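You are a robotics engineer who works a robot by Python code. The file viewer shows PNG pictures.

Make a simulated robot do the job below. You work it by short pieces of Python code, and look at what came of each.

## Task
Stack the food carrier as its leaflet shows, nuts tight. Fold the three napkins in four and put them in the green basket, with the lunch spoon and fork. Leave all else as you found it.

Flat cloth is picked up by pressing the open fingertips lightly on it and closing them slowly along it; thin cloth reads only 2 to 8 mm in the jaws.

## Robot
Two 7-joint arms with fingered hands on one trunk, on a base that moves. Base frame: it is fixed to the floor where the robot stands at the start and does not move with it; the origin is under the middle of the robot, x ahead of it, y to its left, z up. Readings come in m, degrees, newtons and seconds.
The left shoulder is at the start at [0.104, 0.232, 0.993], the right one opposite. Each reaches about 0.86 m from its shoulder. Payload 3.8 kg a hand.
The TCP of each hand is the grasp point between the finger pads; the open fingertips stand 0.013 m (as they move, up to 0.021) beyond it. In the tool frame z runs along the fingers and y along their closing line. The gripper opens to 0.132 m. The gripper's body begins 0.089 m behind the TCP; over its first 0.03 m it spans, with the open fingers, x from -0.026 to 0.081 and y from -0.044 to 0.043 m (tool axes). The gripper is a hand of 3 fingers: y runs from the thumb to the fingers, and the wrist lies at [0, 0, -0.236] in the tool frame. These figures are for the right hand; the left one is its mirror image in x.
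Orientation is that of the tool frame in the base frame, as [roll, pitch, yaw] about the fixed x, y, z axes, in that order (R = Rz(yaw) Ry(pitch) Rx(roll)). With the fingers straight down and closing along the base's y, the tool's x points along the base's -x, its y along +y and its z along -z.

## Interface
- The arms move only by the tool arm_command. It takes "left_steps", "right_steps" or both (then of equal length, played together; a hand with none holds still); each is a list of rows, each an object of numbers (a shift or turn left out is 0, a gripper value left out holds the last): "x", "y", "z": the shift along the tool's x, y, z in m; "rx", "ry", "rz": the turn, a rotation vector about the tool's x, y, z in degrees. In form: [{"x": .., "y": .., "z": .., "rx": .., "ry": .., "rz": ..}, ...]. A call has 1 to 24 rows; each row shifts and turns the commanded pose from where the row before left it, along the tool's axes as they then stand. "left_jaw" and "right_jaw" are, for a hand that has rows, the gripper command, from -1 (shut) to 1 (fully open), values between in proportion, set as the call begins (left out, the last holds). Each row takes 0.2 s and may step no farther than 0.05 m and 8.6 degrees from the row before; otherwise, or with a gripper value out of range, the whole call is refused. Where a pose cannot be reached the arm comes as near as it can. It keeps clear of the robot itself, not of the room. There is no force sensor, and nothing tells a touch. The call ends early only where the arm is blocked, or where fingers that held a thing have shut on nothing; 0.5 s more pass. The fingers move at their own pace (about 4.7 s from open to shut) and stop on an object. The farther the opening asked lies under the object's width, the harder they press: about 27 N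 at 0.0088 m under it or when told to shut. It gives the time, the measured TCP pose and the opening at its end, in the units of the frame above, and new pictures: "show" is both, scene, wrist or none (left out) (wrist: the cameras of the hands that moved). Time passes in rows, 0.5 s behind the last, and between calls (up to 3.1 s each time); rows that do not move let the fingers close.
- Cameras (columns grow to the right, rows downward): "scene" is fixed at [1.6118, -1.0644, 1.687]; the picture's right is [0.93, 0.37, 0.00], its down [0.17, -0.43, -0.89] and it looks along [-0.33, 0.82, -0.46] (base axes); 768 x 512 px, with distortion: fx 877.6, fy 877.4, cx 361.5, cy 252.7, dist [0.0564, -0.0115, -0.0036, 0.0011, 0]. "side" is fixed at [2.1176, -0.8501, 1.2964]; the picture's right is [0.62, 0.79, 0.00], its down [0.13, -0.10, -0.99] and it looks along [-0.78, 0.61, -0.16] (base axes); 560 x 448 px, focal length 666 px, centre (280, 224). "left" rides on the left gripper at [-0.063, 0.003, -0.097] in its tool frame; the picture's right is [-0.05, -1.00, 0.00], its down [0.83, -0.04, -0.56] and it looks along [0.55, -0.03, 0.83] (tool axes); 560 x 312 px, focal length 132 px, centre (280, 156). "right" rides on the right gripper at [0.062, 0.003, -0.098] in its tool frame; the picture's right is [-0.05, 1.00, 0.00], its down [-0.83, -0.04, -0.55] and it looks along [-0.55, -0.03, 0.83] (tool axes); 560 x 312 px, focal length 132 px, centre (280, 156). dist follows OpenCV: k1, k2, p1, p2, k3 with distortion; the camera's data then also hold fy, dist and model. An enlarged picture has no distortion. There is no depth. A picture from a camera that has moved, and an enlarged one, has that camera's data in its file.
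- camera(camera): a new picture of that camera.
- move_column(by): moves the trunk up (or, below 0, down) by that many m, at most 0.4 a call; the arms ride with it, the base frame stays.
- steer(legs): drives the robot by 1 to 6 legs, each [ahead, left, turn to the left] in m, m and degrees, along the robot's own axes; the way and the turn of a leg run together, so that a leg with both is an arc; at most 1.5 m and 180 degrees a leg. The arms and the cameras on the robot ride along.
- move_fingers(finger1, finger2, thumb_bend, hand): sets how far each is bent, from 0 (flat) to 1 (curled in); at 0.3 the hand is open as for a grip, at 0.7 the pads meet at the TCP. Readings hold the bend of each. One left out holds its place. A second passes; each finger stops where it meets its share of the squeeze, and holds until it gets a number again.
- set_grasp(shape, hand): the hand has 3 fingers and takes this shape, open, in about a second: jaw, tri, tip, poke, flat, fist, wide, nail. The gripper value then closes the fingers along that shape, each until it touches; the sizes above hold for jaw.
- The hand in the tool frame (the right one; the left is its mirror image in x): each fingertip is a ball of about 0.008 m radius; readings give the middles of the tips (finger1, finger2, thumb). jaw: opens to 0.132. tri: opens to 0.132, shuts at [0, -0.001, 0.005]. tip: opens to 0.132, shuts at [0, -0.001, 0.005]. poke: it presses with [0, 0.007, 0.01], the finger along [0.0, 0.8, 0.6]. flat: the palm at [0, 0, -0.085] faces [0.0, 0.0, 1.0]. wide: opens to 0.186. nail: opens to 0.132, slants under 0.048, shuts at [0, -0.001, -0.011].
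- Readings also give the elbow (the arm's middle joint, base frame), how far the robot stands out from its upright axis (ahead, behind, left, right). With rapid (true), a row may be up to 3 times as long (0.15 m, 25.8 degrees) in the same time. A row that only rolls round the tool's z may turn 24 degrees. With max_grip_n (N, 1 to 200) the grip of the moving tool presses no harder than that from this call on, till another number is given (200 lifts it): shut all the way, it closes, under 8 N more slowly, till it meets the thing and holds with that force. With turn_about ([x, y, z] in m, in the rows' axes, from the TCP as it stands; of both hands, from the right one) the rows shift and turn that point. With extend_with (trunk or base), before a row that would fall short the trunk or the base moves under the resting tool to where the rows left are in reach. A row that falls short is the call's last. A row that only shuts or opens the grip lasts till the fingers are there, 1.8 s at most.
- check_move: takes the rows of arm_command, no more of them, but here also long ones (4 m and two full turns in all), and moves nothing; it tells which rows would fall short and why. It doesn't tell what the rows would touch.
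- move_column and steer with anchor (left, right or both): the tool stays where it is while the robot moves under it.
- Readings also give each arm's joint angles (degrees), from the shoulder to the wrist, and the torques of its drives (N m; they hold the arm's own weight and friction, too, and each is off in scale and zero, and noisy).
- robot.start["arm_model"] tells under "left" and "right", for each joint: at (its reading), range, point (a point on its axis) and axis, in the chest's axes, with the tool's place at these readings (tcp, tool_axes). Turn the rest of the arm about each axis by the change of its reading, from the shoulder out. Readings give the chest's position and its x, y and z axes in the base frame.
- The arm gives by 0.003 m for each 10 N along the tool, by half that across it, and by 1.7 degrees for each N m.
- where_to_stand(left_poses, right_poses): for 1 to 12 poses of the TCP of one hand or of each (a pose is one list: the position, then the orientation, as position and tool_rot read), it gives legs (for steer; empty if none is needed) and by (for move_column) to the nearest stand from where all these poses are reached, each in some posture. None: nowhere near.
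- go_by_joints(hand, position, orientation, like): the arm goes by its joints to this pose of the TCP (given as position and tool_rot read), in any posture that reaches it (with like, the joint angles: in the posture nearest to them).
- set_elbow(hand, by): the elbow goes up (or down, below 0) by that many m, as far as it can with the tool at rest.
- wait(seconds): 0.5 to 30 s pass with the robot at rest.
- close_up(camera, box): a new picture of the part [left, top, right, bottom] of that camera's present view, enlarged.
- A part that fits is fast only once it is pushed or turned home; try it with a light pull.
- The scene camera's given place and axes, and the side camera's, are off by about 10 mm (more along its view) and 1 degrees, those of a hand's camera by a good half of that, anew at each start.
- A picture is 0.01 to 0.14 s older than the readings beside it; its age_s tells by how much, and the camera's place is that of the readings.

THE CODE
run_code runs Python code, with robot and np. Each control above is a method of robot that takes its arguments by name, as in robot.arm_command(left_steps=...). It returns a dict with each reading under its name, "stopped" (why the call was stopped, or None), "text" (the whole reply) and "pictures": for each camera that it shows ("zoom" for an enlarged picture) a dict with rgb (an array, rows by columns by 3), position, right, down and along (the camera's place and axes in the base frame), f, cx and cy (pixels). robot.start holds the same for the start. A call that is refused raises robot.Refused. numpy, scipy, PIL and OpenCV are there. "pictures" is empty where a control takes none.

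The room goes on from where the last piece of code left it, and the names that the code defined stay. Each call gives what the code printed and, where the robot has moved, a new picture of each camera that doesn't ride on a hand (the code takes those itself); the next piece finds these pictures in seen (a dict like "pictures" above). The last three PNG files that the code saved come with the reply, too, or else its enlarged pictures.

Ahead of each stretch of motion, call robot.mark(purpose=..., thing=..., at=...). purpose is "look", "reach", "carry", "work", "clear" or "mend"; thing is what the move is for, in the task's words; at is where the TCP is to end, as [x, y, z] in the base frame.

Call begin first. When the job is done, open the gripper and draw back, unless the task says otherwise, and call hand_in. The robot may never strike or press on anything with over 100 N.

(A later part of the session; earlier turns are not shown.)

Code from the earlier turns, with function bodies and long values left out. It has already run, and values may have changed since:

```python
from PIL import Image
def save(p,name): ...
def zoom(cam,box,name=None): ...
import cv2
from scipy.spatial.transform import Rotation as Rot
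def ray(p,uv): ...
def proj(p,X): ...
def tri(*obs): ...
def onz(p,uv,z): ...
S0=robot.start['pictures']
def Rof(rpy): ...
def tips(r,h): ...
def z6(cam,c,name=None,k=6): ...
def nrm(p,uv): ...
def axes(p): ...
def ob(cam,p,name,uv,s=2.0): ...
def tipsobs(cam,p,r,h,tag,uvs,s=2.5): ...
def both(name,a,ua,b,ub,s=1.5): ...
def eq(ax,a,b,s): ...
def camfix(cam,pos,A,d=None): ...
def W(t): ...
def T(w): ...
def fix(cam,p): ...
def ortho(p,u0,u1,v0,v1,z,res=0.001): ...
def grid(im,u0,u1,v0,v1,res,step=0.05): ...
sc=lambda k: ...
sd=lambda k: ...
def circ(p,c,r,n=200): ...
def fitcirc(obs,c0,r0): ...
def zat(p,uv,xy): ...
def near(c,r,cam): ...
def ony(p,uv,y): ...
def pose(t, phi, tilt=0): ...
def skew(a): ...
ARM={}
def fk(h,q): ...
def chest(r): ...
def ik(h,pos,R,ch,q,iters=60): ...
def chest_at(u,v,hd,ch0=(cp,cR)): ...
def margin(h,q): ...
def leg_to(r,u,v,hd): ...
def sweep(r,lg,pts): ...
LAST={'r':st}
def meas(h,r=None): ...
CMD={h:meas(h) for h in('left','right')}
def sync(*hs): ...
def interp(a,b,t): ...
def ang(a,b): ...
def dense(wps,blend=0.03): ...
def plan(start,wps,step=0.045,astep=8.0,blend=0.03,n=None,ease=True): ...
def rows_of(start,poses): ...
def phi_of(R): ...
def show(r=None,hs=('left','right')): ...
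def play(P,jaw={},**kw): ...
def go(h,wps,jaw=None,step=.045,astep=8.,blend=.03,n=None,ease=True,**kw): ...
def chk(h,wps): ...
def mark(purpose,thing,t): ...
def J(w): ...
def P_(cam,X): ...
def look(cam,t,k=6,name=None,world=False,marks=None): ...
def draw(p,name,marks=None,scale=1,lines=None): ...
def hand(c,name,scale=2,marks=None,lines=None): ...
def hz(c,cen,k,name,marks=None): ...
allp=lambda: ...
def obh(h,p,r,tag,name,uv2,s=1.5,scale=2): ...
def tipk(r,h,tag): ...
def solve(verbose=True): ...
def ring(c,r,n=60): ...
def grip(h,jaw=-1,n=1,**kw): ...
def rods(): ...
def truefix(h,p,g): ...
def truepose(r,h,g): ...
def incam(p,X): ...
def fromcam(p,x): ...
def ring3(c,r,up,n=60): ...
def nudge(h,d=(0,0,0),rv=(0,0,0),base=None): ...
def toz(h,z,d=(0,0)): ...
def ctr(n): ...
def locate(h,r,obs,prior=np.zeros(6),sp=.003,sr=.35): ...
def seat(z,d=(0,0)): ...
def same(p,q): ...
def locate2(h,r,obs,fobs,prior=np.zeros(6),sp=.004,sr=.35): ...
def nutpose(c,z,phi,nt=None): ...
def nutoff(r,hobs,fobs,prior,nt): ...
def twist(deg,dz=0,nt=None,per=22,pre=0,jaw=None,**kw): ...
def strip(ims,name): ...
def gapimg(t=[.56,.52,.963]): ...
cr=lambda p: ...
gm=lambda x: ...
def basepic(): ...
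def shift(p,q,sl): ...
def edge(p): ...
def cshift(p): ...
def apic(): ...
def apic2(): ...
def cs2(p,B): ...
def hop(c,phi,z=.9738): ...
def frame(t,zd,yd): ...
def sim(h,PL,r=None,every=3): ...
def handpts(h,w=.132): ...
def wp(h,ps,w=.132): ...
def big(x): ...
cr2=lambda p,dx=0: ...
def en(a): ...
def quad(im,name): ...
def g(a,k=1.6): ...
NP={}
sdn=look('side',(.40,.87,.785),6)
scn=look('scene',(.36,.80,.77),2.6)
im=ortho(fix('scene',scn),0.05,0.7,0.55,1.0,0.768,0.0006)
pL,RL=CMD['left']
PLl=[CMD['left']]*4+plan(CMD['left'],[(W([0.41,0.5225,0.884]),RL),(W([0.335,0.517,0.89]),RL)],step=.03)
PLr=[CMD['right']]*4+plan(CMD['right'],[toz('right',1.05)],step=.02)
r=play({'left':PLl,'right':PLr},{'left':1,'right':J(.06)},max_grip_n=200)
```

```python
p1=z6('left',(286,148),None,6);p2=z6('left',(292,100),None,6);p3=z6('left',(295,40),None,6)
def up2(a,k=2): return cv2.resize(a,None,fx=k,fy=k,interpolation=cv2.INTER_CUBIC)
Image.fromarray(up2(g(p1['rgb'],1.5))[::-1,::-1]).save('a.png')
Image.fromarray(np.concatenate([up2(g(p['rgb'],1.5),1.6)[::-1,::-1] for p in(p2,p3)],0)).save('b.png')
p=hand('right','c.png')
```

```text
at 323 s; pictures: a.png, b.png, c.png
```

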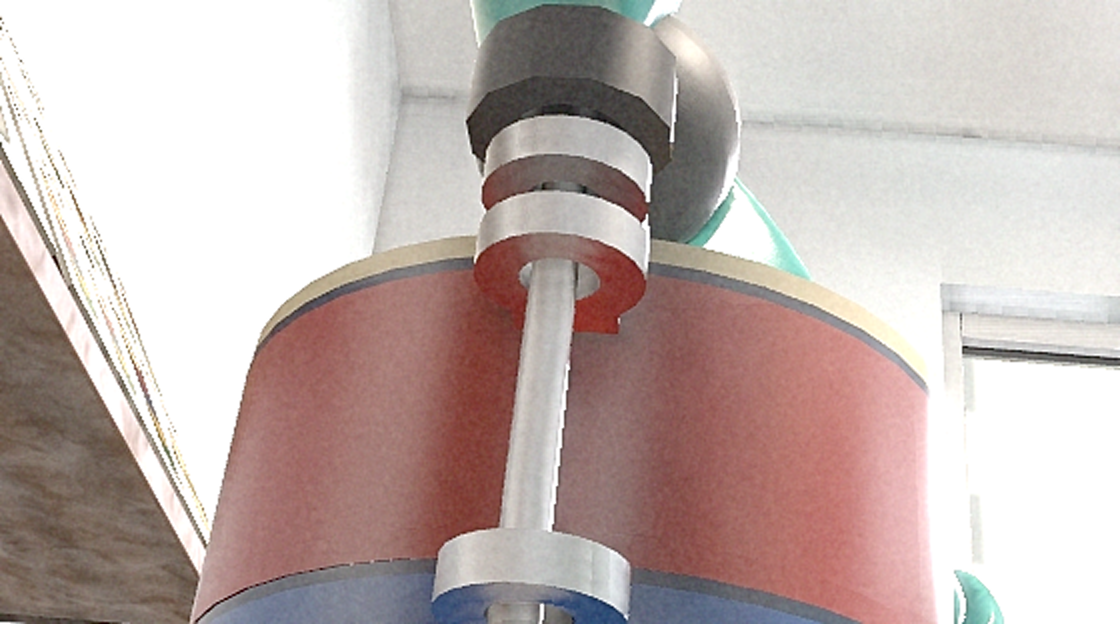

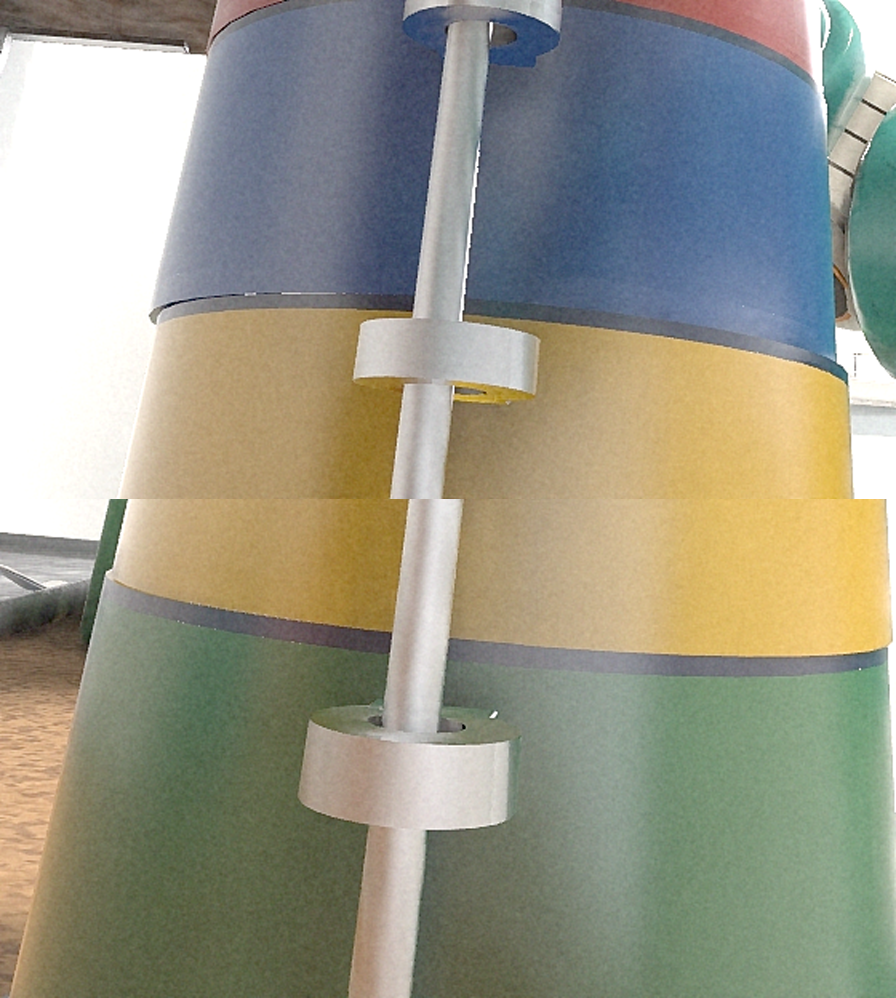

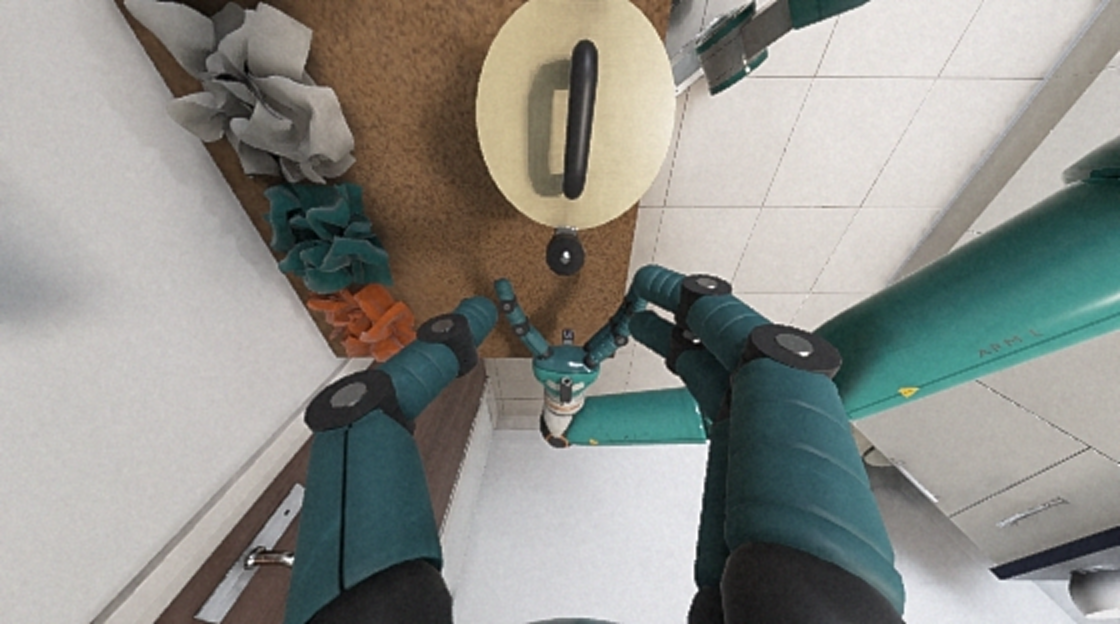

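```python
mark('reach','teal napkin',(0.43,0.70,1.03))
r=robot.move_column(by=0.15,anchor='right');LAST['r']=r;sync();print(r['text']);show(r)
```

```text
time: 326.3
left_position: [0.5869, 0.1598, 1.1547]
left_tool_rot: [-126.2, -76.9, -93.9]
left_width: 0.1312
left_shape: jaw
left_bend: [0.3, 0.3, 0.3]
left_fingertips: [[-0.0123, 0.0739, 0.0054], [0.012, 0.0743, 0.0052], [-0.001, -0.0747, 0.0039]]
left_joint angles: [107.1, 53.7, -81.6, 39.9, 1.4, 115.1, -13.2]
left_joint torques: [19.48, 5.16, 5.34, -0.81, 0.97, 0.17, 0.14]
left_elbow: [0.3609, 0.0129, 1.1758]
right_position: [0.6565, 0.14, 1.0497]
right_tool_rot: [179.7, -0.1, -35.2]
right_width: 0.0597
right_shape: jaw
right_bend: [0.52, 0.52, 0.52]
right_fingertips: [[0.0122, 0.038, 0.0058], [-0.012, 0.0369, 0.005], [0.0005, -0.0395, 0.0039]]
right_joint angles: [129.5, 22.6, -81.4, 60.5, 110.7, -94.2, -83.5]
right_joint torques: [22.02, 6.19, 5.6, -2.22, 0.1, -0.06, -0.05]
right_elbow: [0.903, -0.0259, 1.2541]
trunk travel left (down, up): [-0.426, 0.055]
robot x, y, heading: [0.6964, -0.3789, 85.0]
stands out: [0.71, 0.28, 0.43, 0.3]
chest position: [0.703, -0.3545, 1.1305]
chest axes: [[0.0778, 0.9385, -0.3363], [-0.9966, 0.0826, 0.0], [0.0278, 0.3352, 0.9417]]
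the left hand was carried 0.027 m aside
t 326.3 stopped None
  left T [0.3547 0.4942 1.1547] phi 268.3 z [ 0.991 -0.005 -0.134] w 0.1312 err [0. 0. 0.] 0.0 q [107.  54. -82.  40.   1. 115. -13.] elb [0.272 0.238 1.176]
  right T [0.4212 0.5227 1.0497] phi 273.9 z [ 0.002 -0.005 -1.   ] w 0.0597 err [0. 0. 0.] 0.0 q [130.  23. -81.  60. 111. -94. -84.] elb [0.717 0.549 1.254]
at 326 s; pictures: scene, side
```

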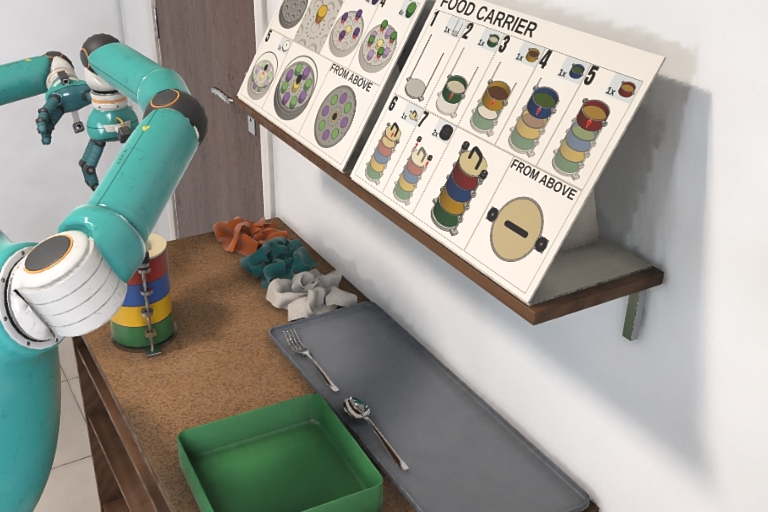

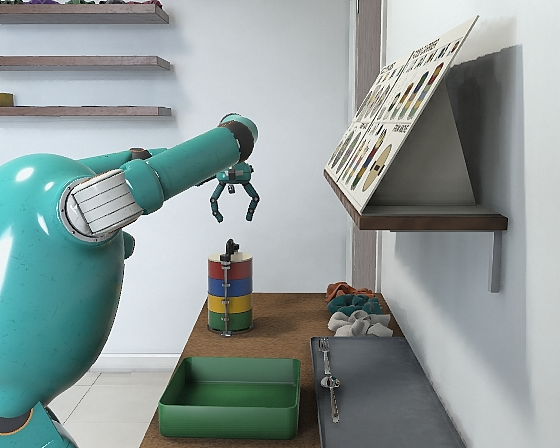

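```python
pr=hand('right','a.png');pl=hand('left','b.png')
pA=look('scene',(0.42,0.525,0.975),12);pB=look('scene',(0.5617,0.515,0.975),12)
strip([pA['rgb'][:,134:634],pB['rgb'][:,134:634]],'c.png')
```

```text
at 326 s; pictures: a.png, b.png, c.png
```

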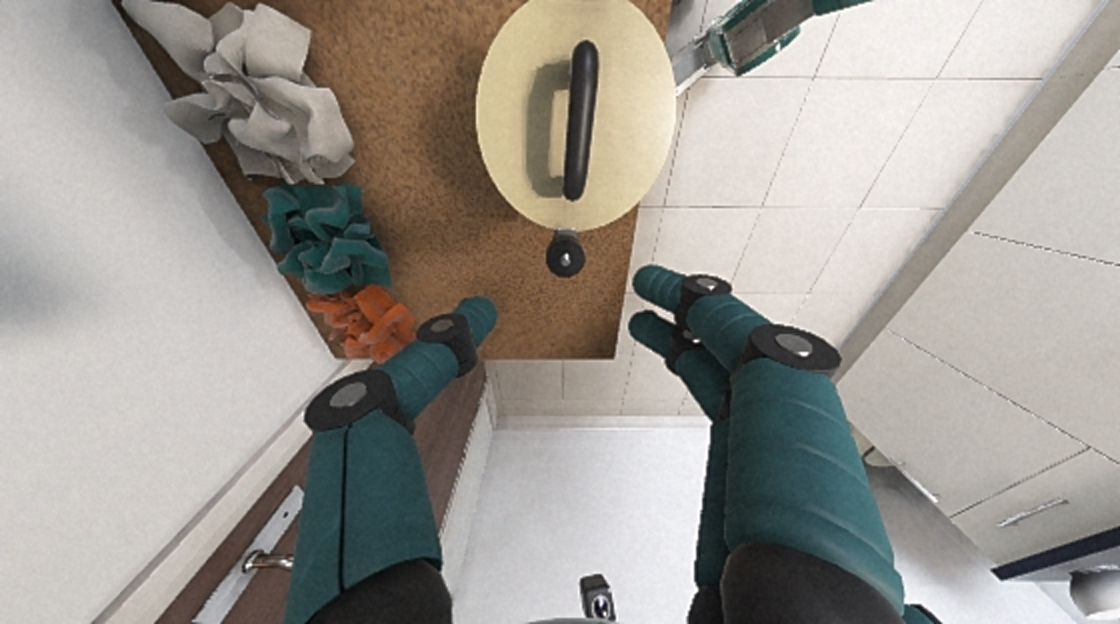

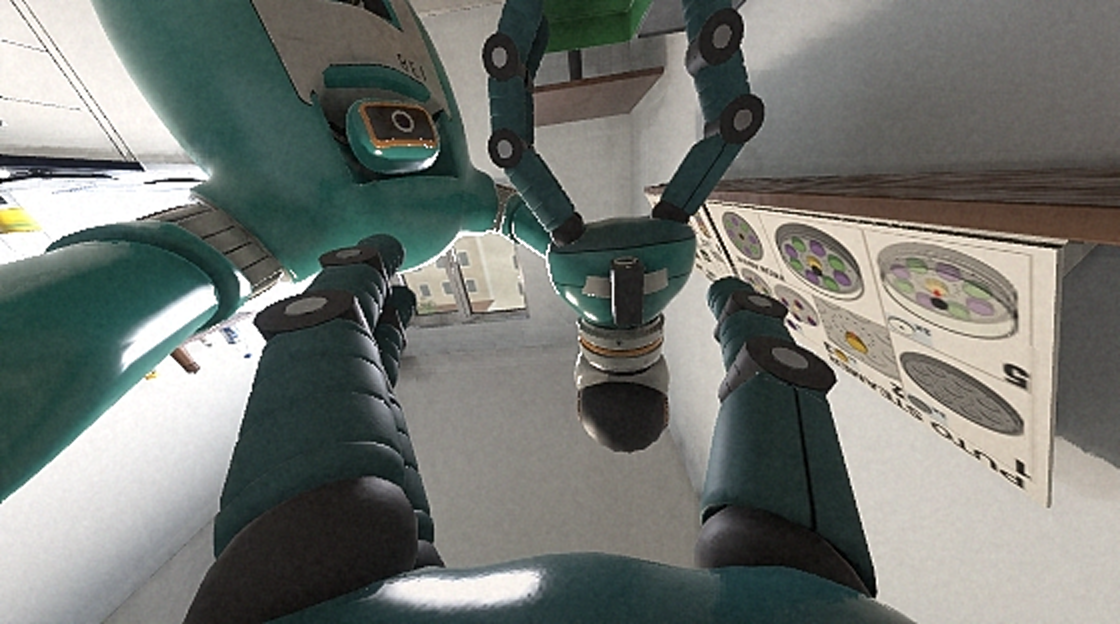

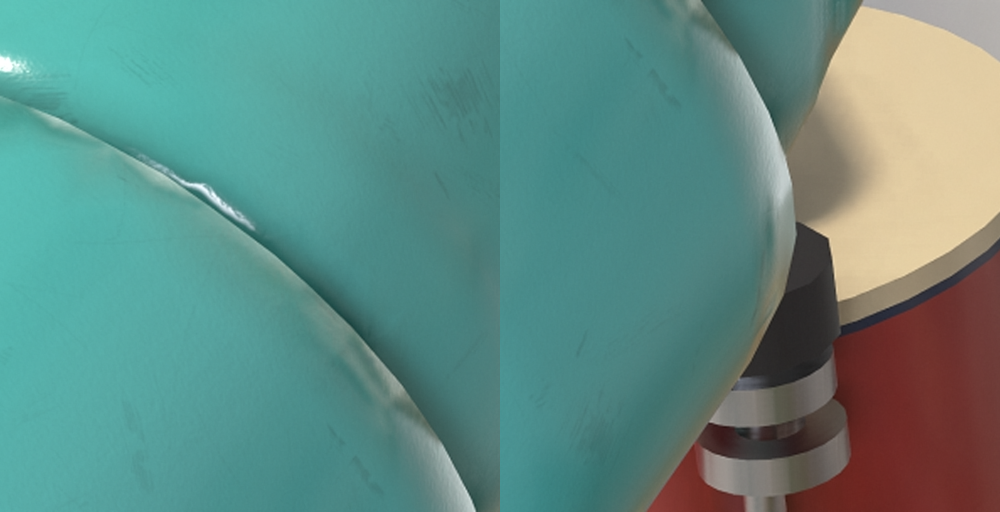

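```python
r=LAST['r']
x,y,hd=r['robot x, y, heading'];Rz=Rot.from_euler('z',hd,degrees=True).as_matrix()
c_=chest(r);CH2=(Rz.T@(c_[0]-[x,y,0]),Rz.T@c_[1]);print(CH2)
wL=[pose((0.25,0.50,1.05),270)]
print(chk('left',wL))
PL=plan(CMD['left'],wL);print(len(PL));sim('left',PL)
# follow the anchored steer in the model
ql=np.radians(r['left_joint angles'])
for w in PL: ql,e,pts=ik('left',*w,chest(r),ql,80)
qr=np.radians(r['right_joint angles'])
for s in np.linspace(0,1,6):
    ch=chest_at(.779+(.36-.779)*s,.145+(.225-.145)*s,124.1-34.1*s,CH2)
    ql,e1,p1=ik('left',*wL[0],ch,ql,80);qr,e2,p2=ik('right',*CMD['right'],ch,qr,80)
    print(s,np.degrees(ql).round(),round(e1,4),T(p1[3]).round(2),np.degrees(qr).round(),round(e2,4),T(p2[3]).round(2),'sh',T(p2[1]).round(3))
print(leg_to(r,.36,.225,90))
im=look('scene',(0.42,0.52,1.15),5,'a.png');im=look('side',(0.42,0.52,1.15),6,'b.png')
```

```text
(array([ 0.0249, -0.0044,  1.1305]), array([[ 0.9417, -0.0046,  0.3363],
       [ 0.0043,  1.    ,  0.0015],
       [-0.3363,  0.    ,  0.9417]]))
every row is in reach
left fingertips at the last pose, as now bent (base frame): [[0.453, 0.181, 1.047], [0.472, 0.166, 1.047], [0.557, 0.289, 1.048]]
12
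0 [0.35  0.494 1.15 ] [109.  55. -85.  42.   0. 113. -15.] 0.0047 elb [0.27  0.231 1.186] wr [0.121 0.49  1.197]
3 [0.321 0.496 1.121] [ 122.   54. -109.   39.   -6.  112.  -24.] 0.0 elb [0.288 0.24  1.238] wr [0.125 0.49  1.253]
6 [0.293 0.498 1.093] [ 131.   57. -117.   50.  -21.   99.  -23.] 0.0 elb [0.296 0.223 1.278] wr [0.162 0.49  1.289]
9 [0.264 0.499 1.064] [ 140.   57. -125.   64.  -37.   85.  -16.] 0.0 elb [0.309 0.211 1.313] wr [0.218 0.496 1.296]
11 [0.25 0.5  1.05] [ 143.   56. -129.   70.  -45.   78.  -10.] 0.0 elb [0.32  0.212 1.327] wr [0.25  0.5   1.286]
0.0 [ 143.   56. -129.   70.  -45.   78.   -9.] 0.0 [0.32 0.21 1.33] [130.  23. -81.  61. 111. -94. -84.] 0.0 [0.72 0.55 1.25] sh [0.936 0.336 1.149]
0.2 [ 155.   66. -135.   95.  -49.   72.    8.] 0.0 [0.23 0.21 1.36] [130.  29. -79.  81. 112. -92. -76.] 0.0 [0.71 0.59 1.27] sh [0.874 0.332 1.149]
0.4 [ 166.   72. -139.  113.  -51.   69.   25.] 0.0001 [0.15 0.23 1.38] [130.  35. -77.  97. 113. -90. -73.] 0.0001 [0.71 0.61 1.28] sh [0.809 0.326 1.149]
0.6000000000000001 [ 168.   77. -132.  127.  -54.   70.   45.] 0.0 [0.06 0.28 1.37] [130.  40. -75. 110. 115. -89. -72.] 0.0 [0.71 0.61 1.28] sh [0.742 0.317 1.149]
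0.8 [ 168.   74. -124.  135.  -51.   68.   64.] 0.0 [0.01 0.36 1.38] [129.  47. -72. 121. 117. -88. -74.] 0.0 [0.71 0.6  1.28] sh [0.671 0.307 1.148]
1.0 [ 168.   66. -117.  138.  -47.   63.   81.] 0.0 [-0.02  0.43  1.4 ] [126.  55. -69. 129. 119. -89. -81.] 0.0 [0.72 0.57 1.28] sh [0.598 0.296 1.148]
[0.20227559893502609, 0.38318922614684403, -34.099999999999994]
at 326 s; pictures: scene, side, a.png, b.png
```

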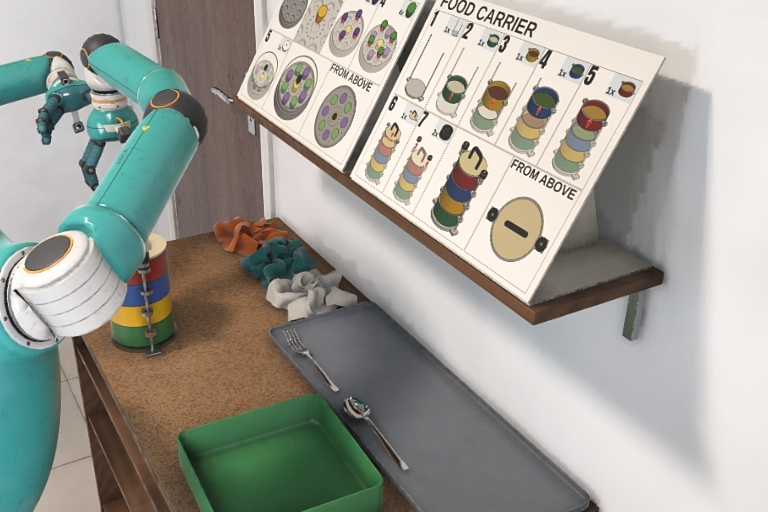

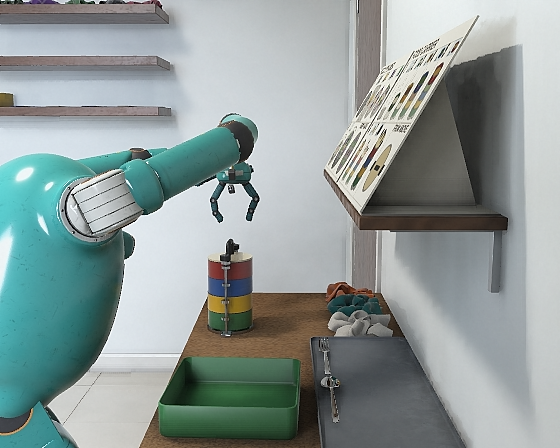

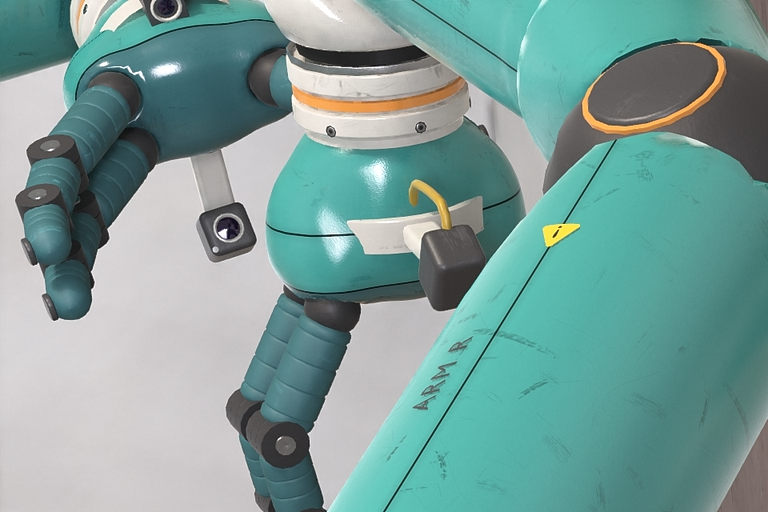

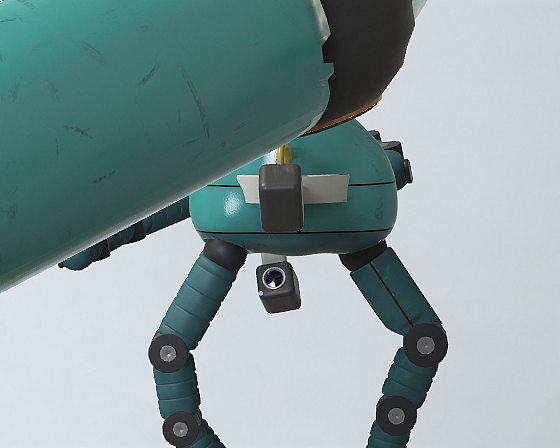

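```python
mark('reach','teal napkin',(0.43,0.70,1.03))
wL=[pose((0.265,0.555,1.05),270)];wR=[pose((0.44,0.585,1.05),270)]
print(chk('left',wL),chk('right',wR))
n=12
r=play({'left':plan(CMD['left'],wL,n=n),'right':plan(CMD['right'],wR,n=n)},{'left':J(.06)})
if not r['stopped']:
    r=robot.steer(legs=[leg_to(r,.36,.22,90)],anchor='both');LAST['r']=r;sync();print(r['text']);show(r)
    x,y,hd=r['robot x, y, heading'];print(T([x,y,0]),hd+39.1)
```

```text
left hand would fall short: row 1 (row 1: joint 6 at its end (1 is at the shoulder); short by 0.141 m and 78.0 degrees; another posture of the arm reaches the last pose; with extend_with the robot looks for a place from which the rows are in reach)
left fingertips at the last pose, as now bent (base frame): [[0.5, 0.214, 1.047], [0.518, 0.199, 1.047], [0.603, 0.322, 1.049]] every row is in reach
right fingertips at the last pose, as now bent (base frame): [[0.695, 0.139, 1.045], [0.677, 0.155, 1.046], [0.735, 0.207, 1.048]]
t 327.2 stopped None
  left T [0.3471 0.4968 1.1495] phi 268.6 z [ 0.973  0.017 -0.232] w 0.0942 err [ 0.0821 -0.0582  0.0995] 77.1 q [113.  54. -93.  38.   4. 115. -17.] elb [0.277 0.241 1.197]
  right T [0.4239 0.5309 1.0507] phi 273.4 z [ 0.    -0.003 -1.   ] w 0.0597 err [-0.0161 -0.0541  0.0007] 3.4 q [130.  23. -81.  60. 110. -94. -84.] elb [0.72  0.553 1.254]
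time: 336.4
left_position: [0.5795, 0.1658, 1.1499]
left_tool_rot: [-142.7, -73.0, -76.7]
left_width: 0.0594
left_shape: jaw
left_bend: [0.52, 0.52, 0.52]
left_fingertips: [[-0.0121, 0.0377, 0.0042], [0.0122, 0.0374, 0.0054], [-0.0003, -0.0387, 0.004]]
left_joint angles: [117.2, 95.5, -91.5, 122.3, 4.3, 51.7, -10.0]
left_joint torques: [9.98, 1.29, 6.47, -1.65, 0.82, 0.14, 0.13]
left_elbow: [0.1192, 0.2069, 1.238]
right_position: [0.6599, 0.145, 1.0512]
right_tool_rot: [-179.8, 0.1, -35.8]
right_width: 0.0597
right_shape: jaw
right_bend: [0.52, 0.52, 0.52]
right_fingertips: [[0.0122, 0.038, 0.0058], [-0.012, 0.0369, 0.005], [0.0005, -0.0395, 0.0039]]
right_joint angles: [128.6, 44.7, -75.3, 108.1, 114.0, -89.9, -78.1]
right_joint torques: [17.42, 3.89, 6.3, -3.06, 0.03, 0.07, -0.07]
right_elbow: [0.9211, -0.001, 1.2761]
trunk travel left (down, up): [-0.426, 0.056]
robot x, y, heading: [0.4991, -0.1959, 63.6]
stands out: [0.45, 0.28, 0.59, 0.35]
chest position: [0.5093, -0.1726, 1.1288]
chest axes: [[0.4131, 0.8446, -0.3406], [-0.8983, 0.4394, 0.0], [0.1497, 0.306, 0.9402]]
stopped in leg 1: the robot was blocked (the scanner: something stands in the base's way); the commanded pose is now the measured one
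t 336.4 stopped stopped in leg 1: the robot was blocked (the scanner: something stands in the base's way); the commanded pose is now the measured one
  left T [0.3452 0.4941 1.1499] phi 268.5 z [ 0.972  0.016 -0.233] w 0.0594 err [0. 0. 0.] 0.0 q [117.  96. -92. 122.   4.  52. -10.] elb [-0.038  0.236  1.238]
  right T [0.4207 0.5287 1.0512] phi 273.3 z [-0.002  0.003 -1.   ] w 0.0597 err [0. 0. 0.] 0.0 q [129.  45. -75. 108. 114. -90. -78.] elb [0.715 0.58  1.276]
[0.5109 0.1627 0.    ] 102.7
at 336 s; pictures: scene, side
```

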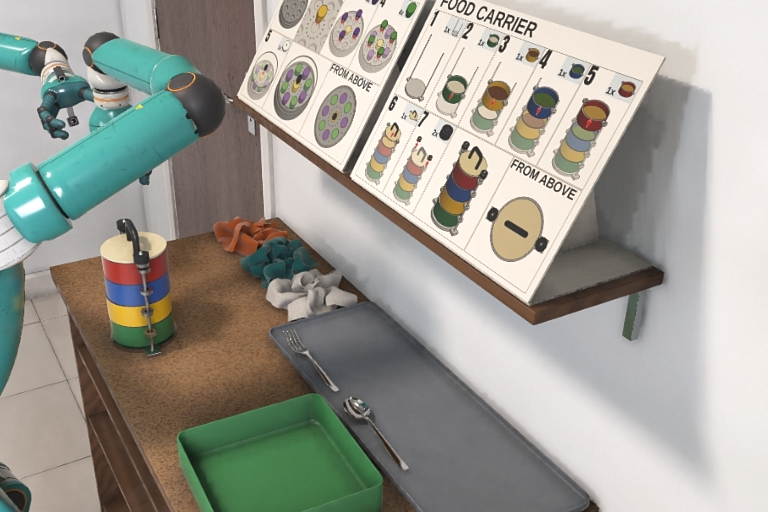

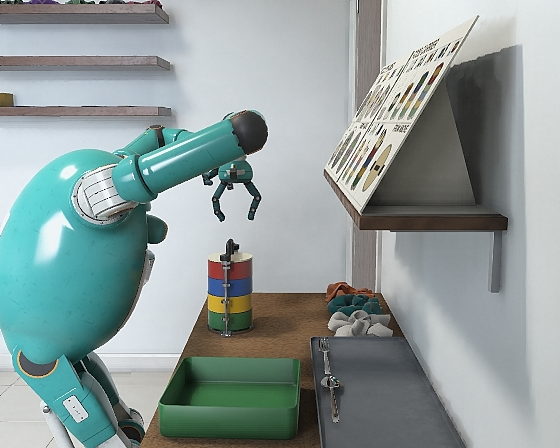

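```python
def play(P,jaw={},**kw):
    n=max(len(v) for v in P.values());P={h:list(v)+[v[-1]]*(n-len(v)) for h,v in P.items()}
    k=int(np.ceil(n/24));m=int(np.ceil(n/k));LAST['ok']=True
    for i in range(0,n,m):
        a=dict(kw)
        for h,v in P.items():
            a[h+'_steps']=rows_of(CMD[h],v[i:i+m])
            if h in jaw and i==0:a[h+'_jaw']=float(jaw[h])
        r=robot.arm_command(**a);LAST['r']=r
        for h,v in P.items(): CMD[h]=v[i:i+m][-1]
        bad=[h for h in P if np.linalg.norm(meas(h)[0]-CMD[h][0])>.015 or ang(meas(h)[1],CMD[h][1])>4]
        if r['stopped'] or bad or 'short' in r['text']:
            print('STOPPED',r['stopped'],bad);print(r['text']);LAST['ok']=False
            if r['stopped'] or bad: sync(*P)
            break
    show(r,list(P));return r
def where():
    x,y,hd=LAST['r']['robot x, y, heading'];t=T([x,y,0]);return t[0],t[1],hd+39.1
pr=hand('right','a.png')
im=ortho(fix('right',pr),-0.4,1.0,-0.7,0.6,0.0,0.0015);Image.fromarray(grid(im,-0.4,1.0,-0.7,0.6,0.0015,0.1)).save('b.png')
p=zoom('scene',[0,250,393,512],'c.png')
```

```text
at 336 s; pictures: a.png, b.png, c.png
```

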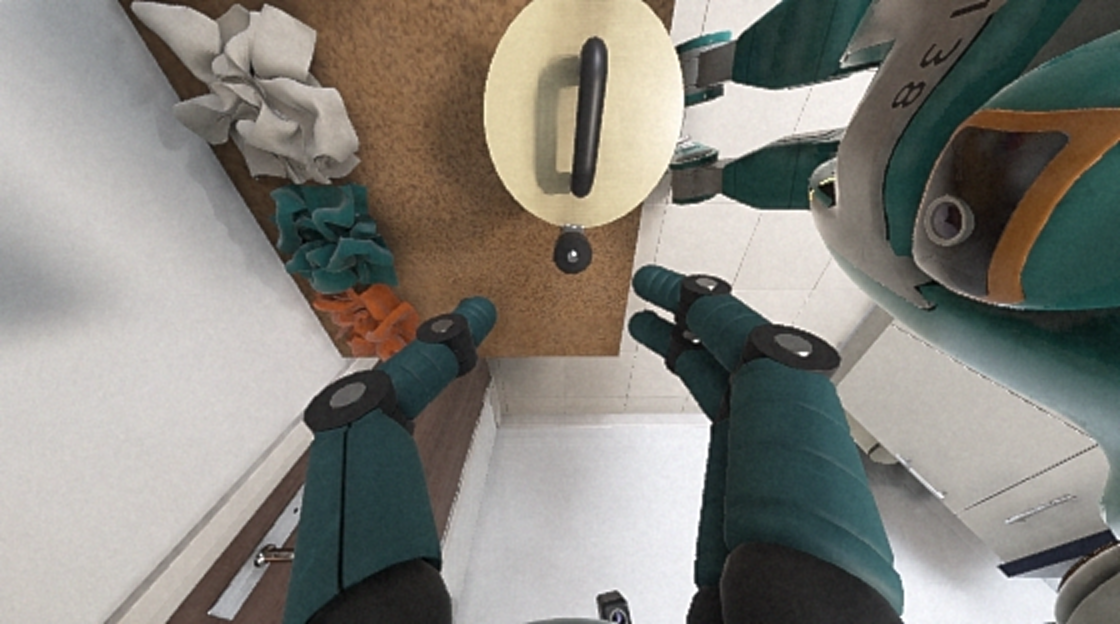

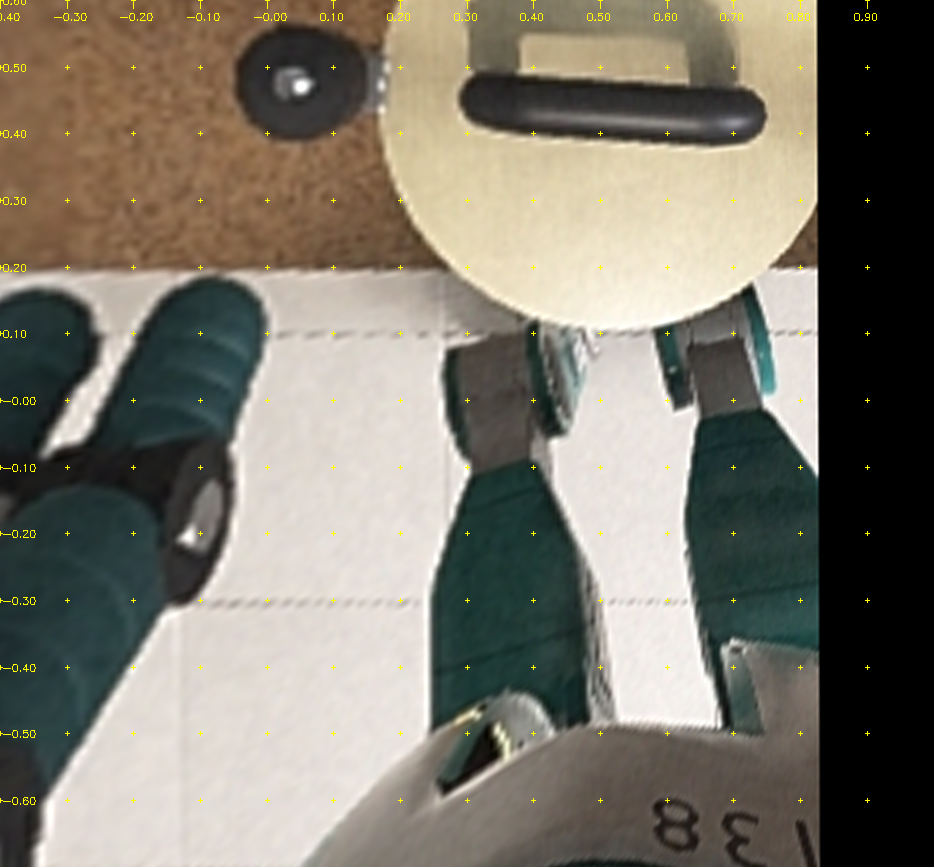

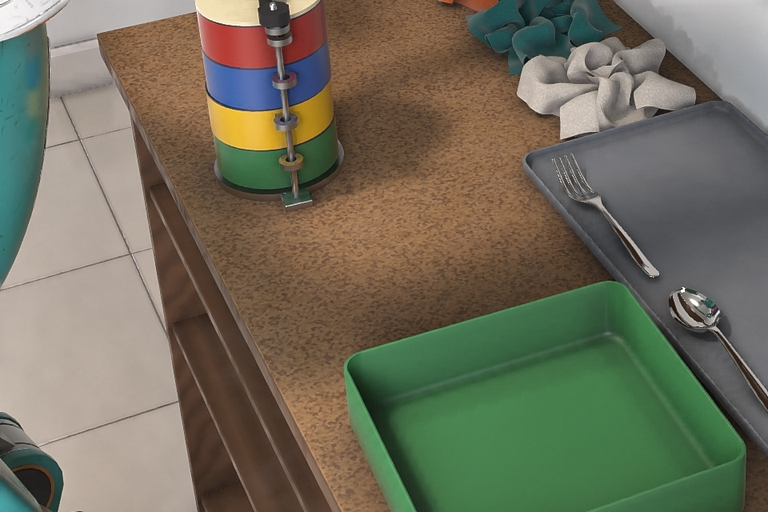

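```python
def aslist(ps): return [float(a) for a in ps[0]]+[float(a) for a in Rot.from_matrix(ps[1]).as_euler('xyz',degrees=True)]
def endof(legs):
    x,y,h=LAST['r']['robot x, y, heading']
    for a,l,t in legs:
        th=np.radians(t);V=np.eye(2) if abs(th)<1e-6 else np.array([[np.sin(th),-(1-np.cos(th))],[1-np.cos(th),np.sin(th)]])/th
        d=V@[a,l];c,s=np.cos(np.radians(h)),np.sin(np.radians(h));x+=c*d[0]-s*d[1];y+=s*d[0]+c*d[1];h+=t
    t=T([x,y,0]);return round(t[0],3),round(t[1],3),round(h+39.1,1)
for Lp,Rp in [((.30,.81),(.425,.81)),((.14,.80),(.26,.80)),((.45,.81),(.565,.80)),((.30,.88),(.425,.88)),((.30,.84),(.425,.84))]:
    o=robot.where_to_stand(left_poses=[aslist(pose((*Lp,.78),270))],right_poses=[aslist(pose((*Rp,.78),270))])
    print(Lp,Rp,o['text'].replace('\n',' | '), endof(o['legs']) if o.get('legs') else None)
```

```text
(0.3, 0.81) (0.425, 0.81) legs: [] | by: -0.3 None
(0.14, 0.8) (0.26, 0.8) legs: [[0.6, 0.6, 0.0], [0.0, 0.0, -60.0]] | by: 0.0 (np.float64(-0.206), np.float64(0.616), 42.7)
(0.45, 0.81) (0.565, 0.8) legs: None | by: None None
(0.3, 0.88) (0.425, 0.88) legs: [[0.525, 0.6, 0.0], [0.0, 0.0, -60.0]] | by: -0.2 (np.float64(-0.19), np.float64(0.543), 42.7)
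(0.3, 0.84) (0.425, 0.84) legs: [[0.525, 0.6, 0.0], [0.0, 0.0, -60.0]] | by: -0.2 (np.float64(-0.19), np.float64(0.543), 42.7)
at 336 s; pictures: scene, side
```

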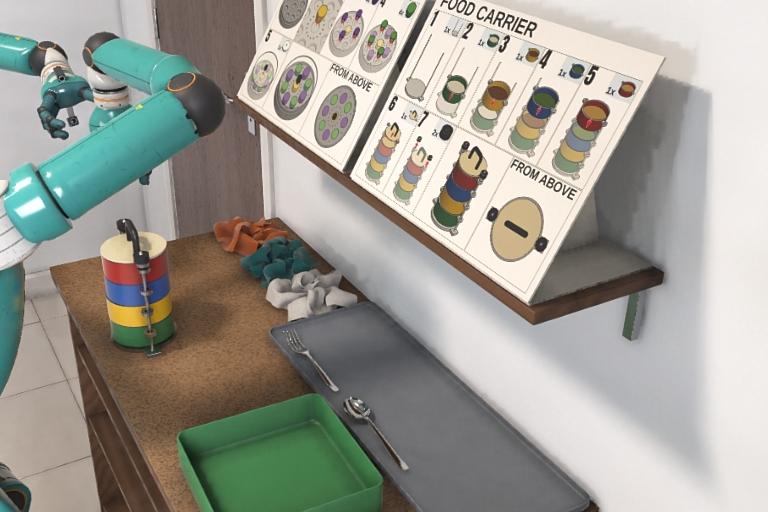

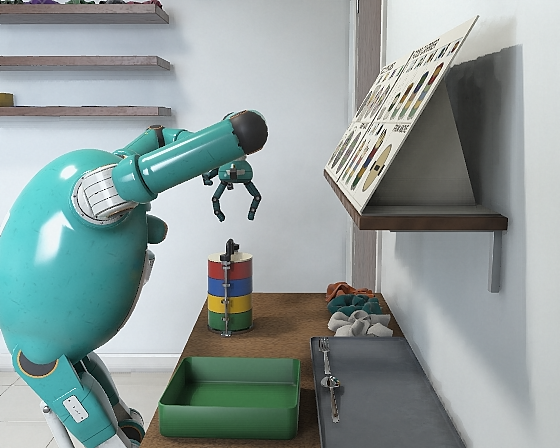

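```python
r=robot.steer(legs=[leg_to(LAST['r'],.36,.16,90)]);LAST['r']=r;sync();print(r['stopped'],where());show(r)
def cpose(t,phi=270,fw=0,out=0,h=None,hd=None):
    # hand down, closing line at phi; leaned by fw so that the fingers point away from the robot (against phi), and rolled by out about the closing line
    p,R=pose(t,phi)
    R=R@Rot.from_euler('x',fw,degrees=True).as_matrix()@Rot.from_euler('y',out,degrees=True).as_matrix()
    return p,R
ps=cpose((.3,.8,.8),270,15,10);print(T(ps[1][:,2]))
hl=cpose((0.285,0.74,0.88),270,15);hr=cpose((0.435,0.74,0.88),270,15)
wL=[cpose((0.27,0.60,1.05),270,25),hl];wR=[cpose((0.40,0.66,1.02),270,10),hr]
PLl=plan(CMD['left'],wL,blend=.08);PLr=plan(CMD['right'],wR,n=len(PLl),blend=.08);print(len(PLl))
print(chk('left',PLl));print(chk('right',PLr))
sim('left',PLl);sim('right',PLr)
```

```text
None (np.float64(0.35792674455211815), np.float64(0.1589283031254119), 90.4)
t 338.5 stopped None
  left T [0.2717 0.5176 1.1499] phi 256.0 z [ 0.953 -0.195 -0.233] w 0.0594 err [0. 0. 0.] 0.0 q [117.  96. -92. 122.   4.  52. -10.] elb [-0.16   0.349  1.238]
  right T [0.3526 0.5351 1.0511] phi 260.7 z [-0.001  0.004 -1.   ] w 0.0597 err [0. 0. 0.] 0.0 q [129.  45. -75. 108. 114. -90. -78.] elb [0.65  0.52  1.276]
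[ 0.1736  0.2549 -0.9513]
15
every row is in reach
left fingertips at the last pose, as now bent (base frame): [[0.656, 0.376, 0.866], [0.675, 0.361, 0.866], [0.712, 0.425, 0.886]]
every row is in reach
right fingertips at the last pose, as now bent (base frame): [[0.791, 0.266, 0.864], [0.772, 0.281, 0.865], [0.828, 0.331, 0.886]]
0 [0.272 0.522 1.145] [119.  96. -92. 123.  -0.  50.  -6.] 0.0 elb [-0.159  0.346  1.242] wr [0.049 0.56  1.215]
3 [0.271 0.545 1.116] [134.  94. -98. 127. -32.  44.  27.] 0.0 elb [-0.147  0.348  1.269] wr [0.086 0.535 1.262]
6 [0.271 0.57  1.086] [ 148.   84. -105.  129.  -62.   48.   61.] 0.0 elb [-0.108  0.375  1.314] wr [0.155 0.514 1.284]
9 [0.272 0.612 1.035] [ 152.   63. -113.  125.  -81.   56.   85.] 0.0 elb [-0.016  0.428  1.358] wr [0.247 0.525 1.253]
12 [0.28  0.697 0.932] [ 137.   48. -117.  104.  -83.   53.   79.] 0.0 elb [0.05  0.5   1.302] wr [0.28  0.624 1.157]
14 [0.285 0.74  0.88 ] [ 128.   42. -117.   90.  -80.   52.   70.] 0.0 elb [0.072 0.527 1.254] wr [0.285 0.679 1.108]
0 [0.356 0.545 1.049] [128.  45. -76. 108. 113. -90. -80.] 0.0 elb [0.654 0.521 1.273] wr [0.356 0.541 1.285]
3 [0.378 0.602 1.034] [125.  48. -78. 104. 105. -90. -91.] 0.0 elb [0.671 0.523 1.26 ] wr [0.377 0.58  1.269]
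6 [0.399 0.655 1.007] [ 121.   49.  -80.  101.   98.  -86. -100.] 0.0 elb [0.684 0.526 1.24 ] wr [0.398 0.616 1.24 ]
9 [0.415 0.694 0.96 ] [ 117.   49.  -83.   98.   91.  -81. -105.] 0.0 elb [0.691 0.531 1.214] wr [0.415 0.644 1.191]
12 [0.428 0.725 0.907] [ 112.   48.  -86.   94.   85.  -75. -108.] 0.0 elb [0.693 0.537 1.185] wr [0.428 0.667 1.136]
14 [0.435 0.74  0.88 ] [ 109.   47.  -88.   91.   82.  -72. -109.] 0.0002 elb [0.692 0.539 1.169] wr [0.435 0.679 1.108]
at 338 s; pictures: scene, side
```

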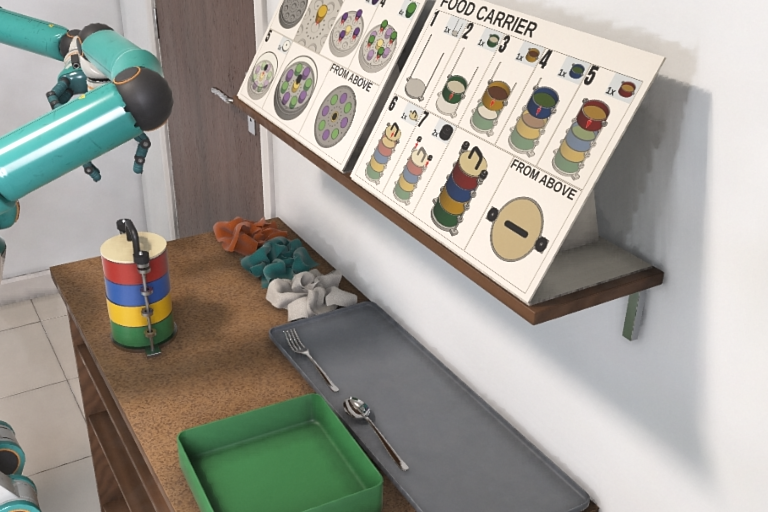

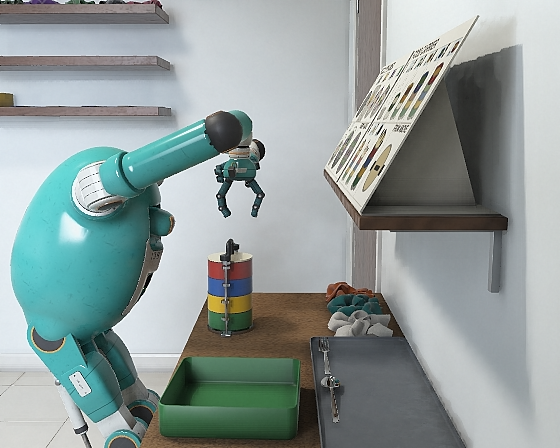

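```python
hl=cpose((0.285,0.75,0.855),270,15);hr=cpose((0.435,0.75,0.855),270,15)
wL=[cpose((0.27,0.60,1.05),270,25),hl];wR=[cpose((0.40,0.66,1.02),270,10),hr]
PLl=plan(CMD['left'],wL,blend=.08);PLr=plan(CMD['right'],wR,n=len(PLl),blend=.08)
mark('reach','teal napkin',(0.43,0.80,0.775))
r=play({'left':PLl,'right':PLr})
pl=hand('left','a.png');pr=hand('right','b.png')
```

```text
t 342.1 stopped None
  left T [0.2839 0.7499 0.8547] phi 270.1 z [-0.     0.262 -0.965] w 0.0597 err [-0.0011 -0.0001 -0.0003] 0.2 q [ 124.   40. -116.   86.  -82.   51.   70.] elb [0.075 0.534 1.232]
  right T [0.434  0.75   0.8548] phi 270.1 z [-0.     0.255 -0.967] w 0.0597 err [-0.001  -0.     -0.0002] 0.2 q [ 106.   45.  -88.   88.   80.  -70. -111.] elb [0.685 0.542 1.153]
at 342 s; pictures: scene, side, a.png, b.png
```

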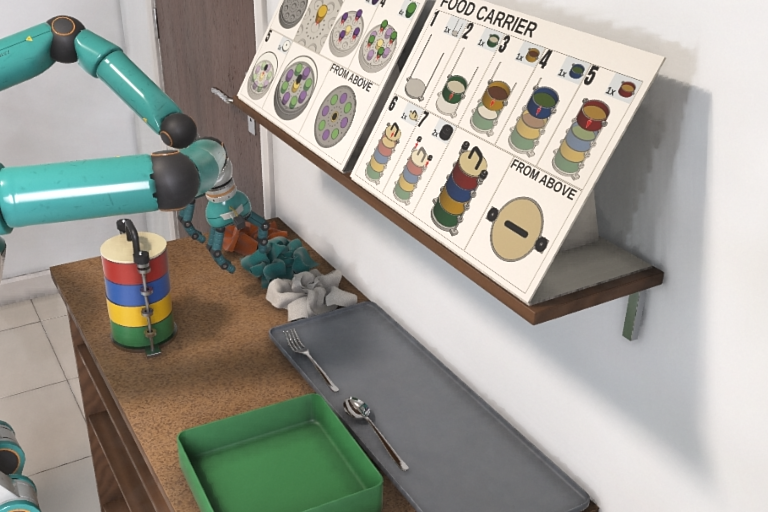

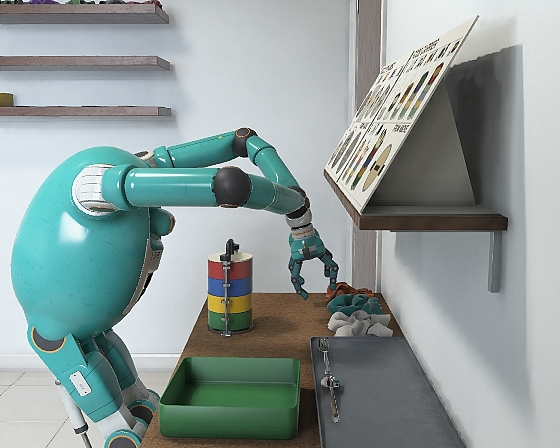

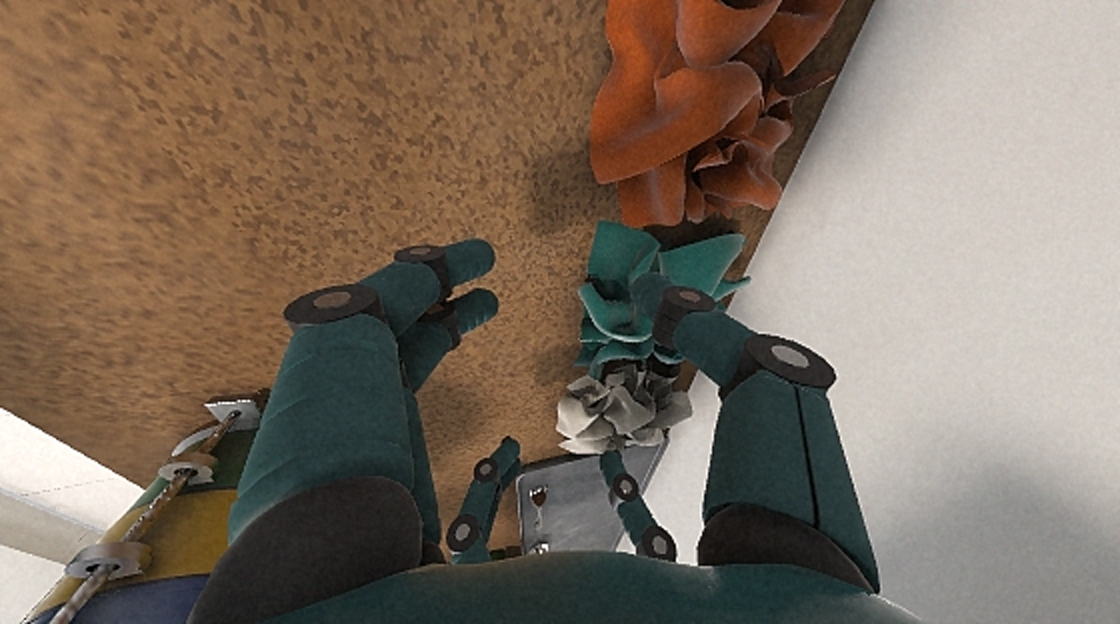

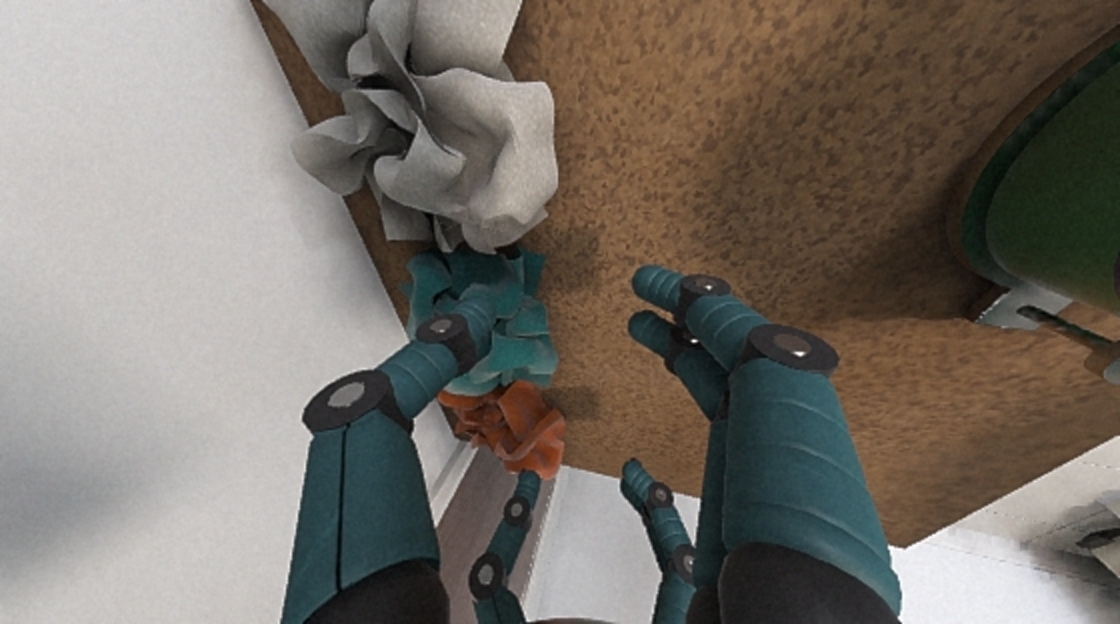

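```python
def zz(cam,c,k,name,gain=1.5,marks=None,scale=2):
    p=z6(cam,c,None,k);q=fix(cam,p);q2=dict(q);q2['rgb']=g(p['rgb'],gain)
    if name: draw(q2,name,marks,scale)
    return q
def ll(cam,t,k,name,gain=1.5,marks=None,scale=2):
    base=S0[cam] if cam in('scene','side') else robot.camera(camera=cam)['pictures'][cam]
    return zz(cam,proj(fix(cam,base),W(t))[0],k,name,gain,marks,scale)
def px(x,y,s=2): return ((x+.5)/s-.5,(y+.5)/s-.5)
zl=zz('left',(320,145),3.2,'a.png');zr=zz('right',(250,150),3.2,'b.png')
zs=ll('scene',(.36,.82,.78),7,'c.png',scale=1.5)
```

```text
at 342 s; pictures: a.png, b.png, c.png
```

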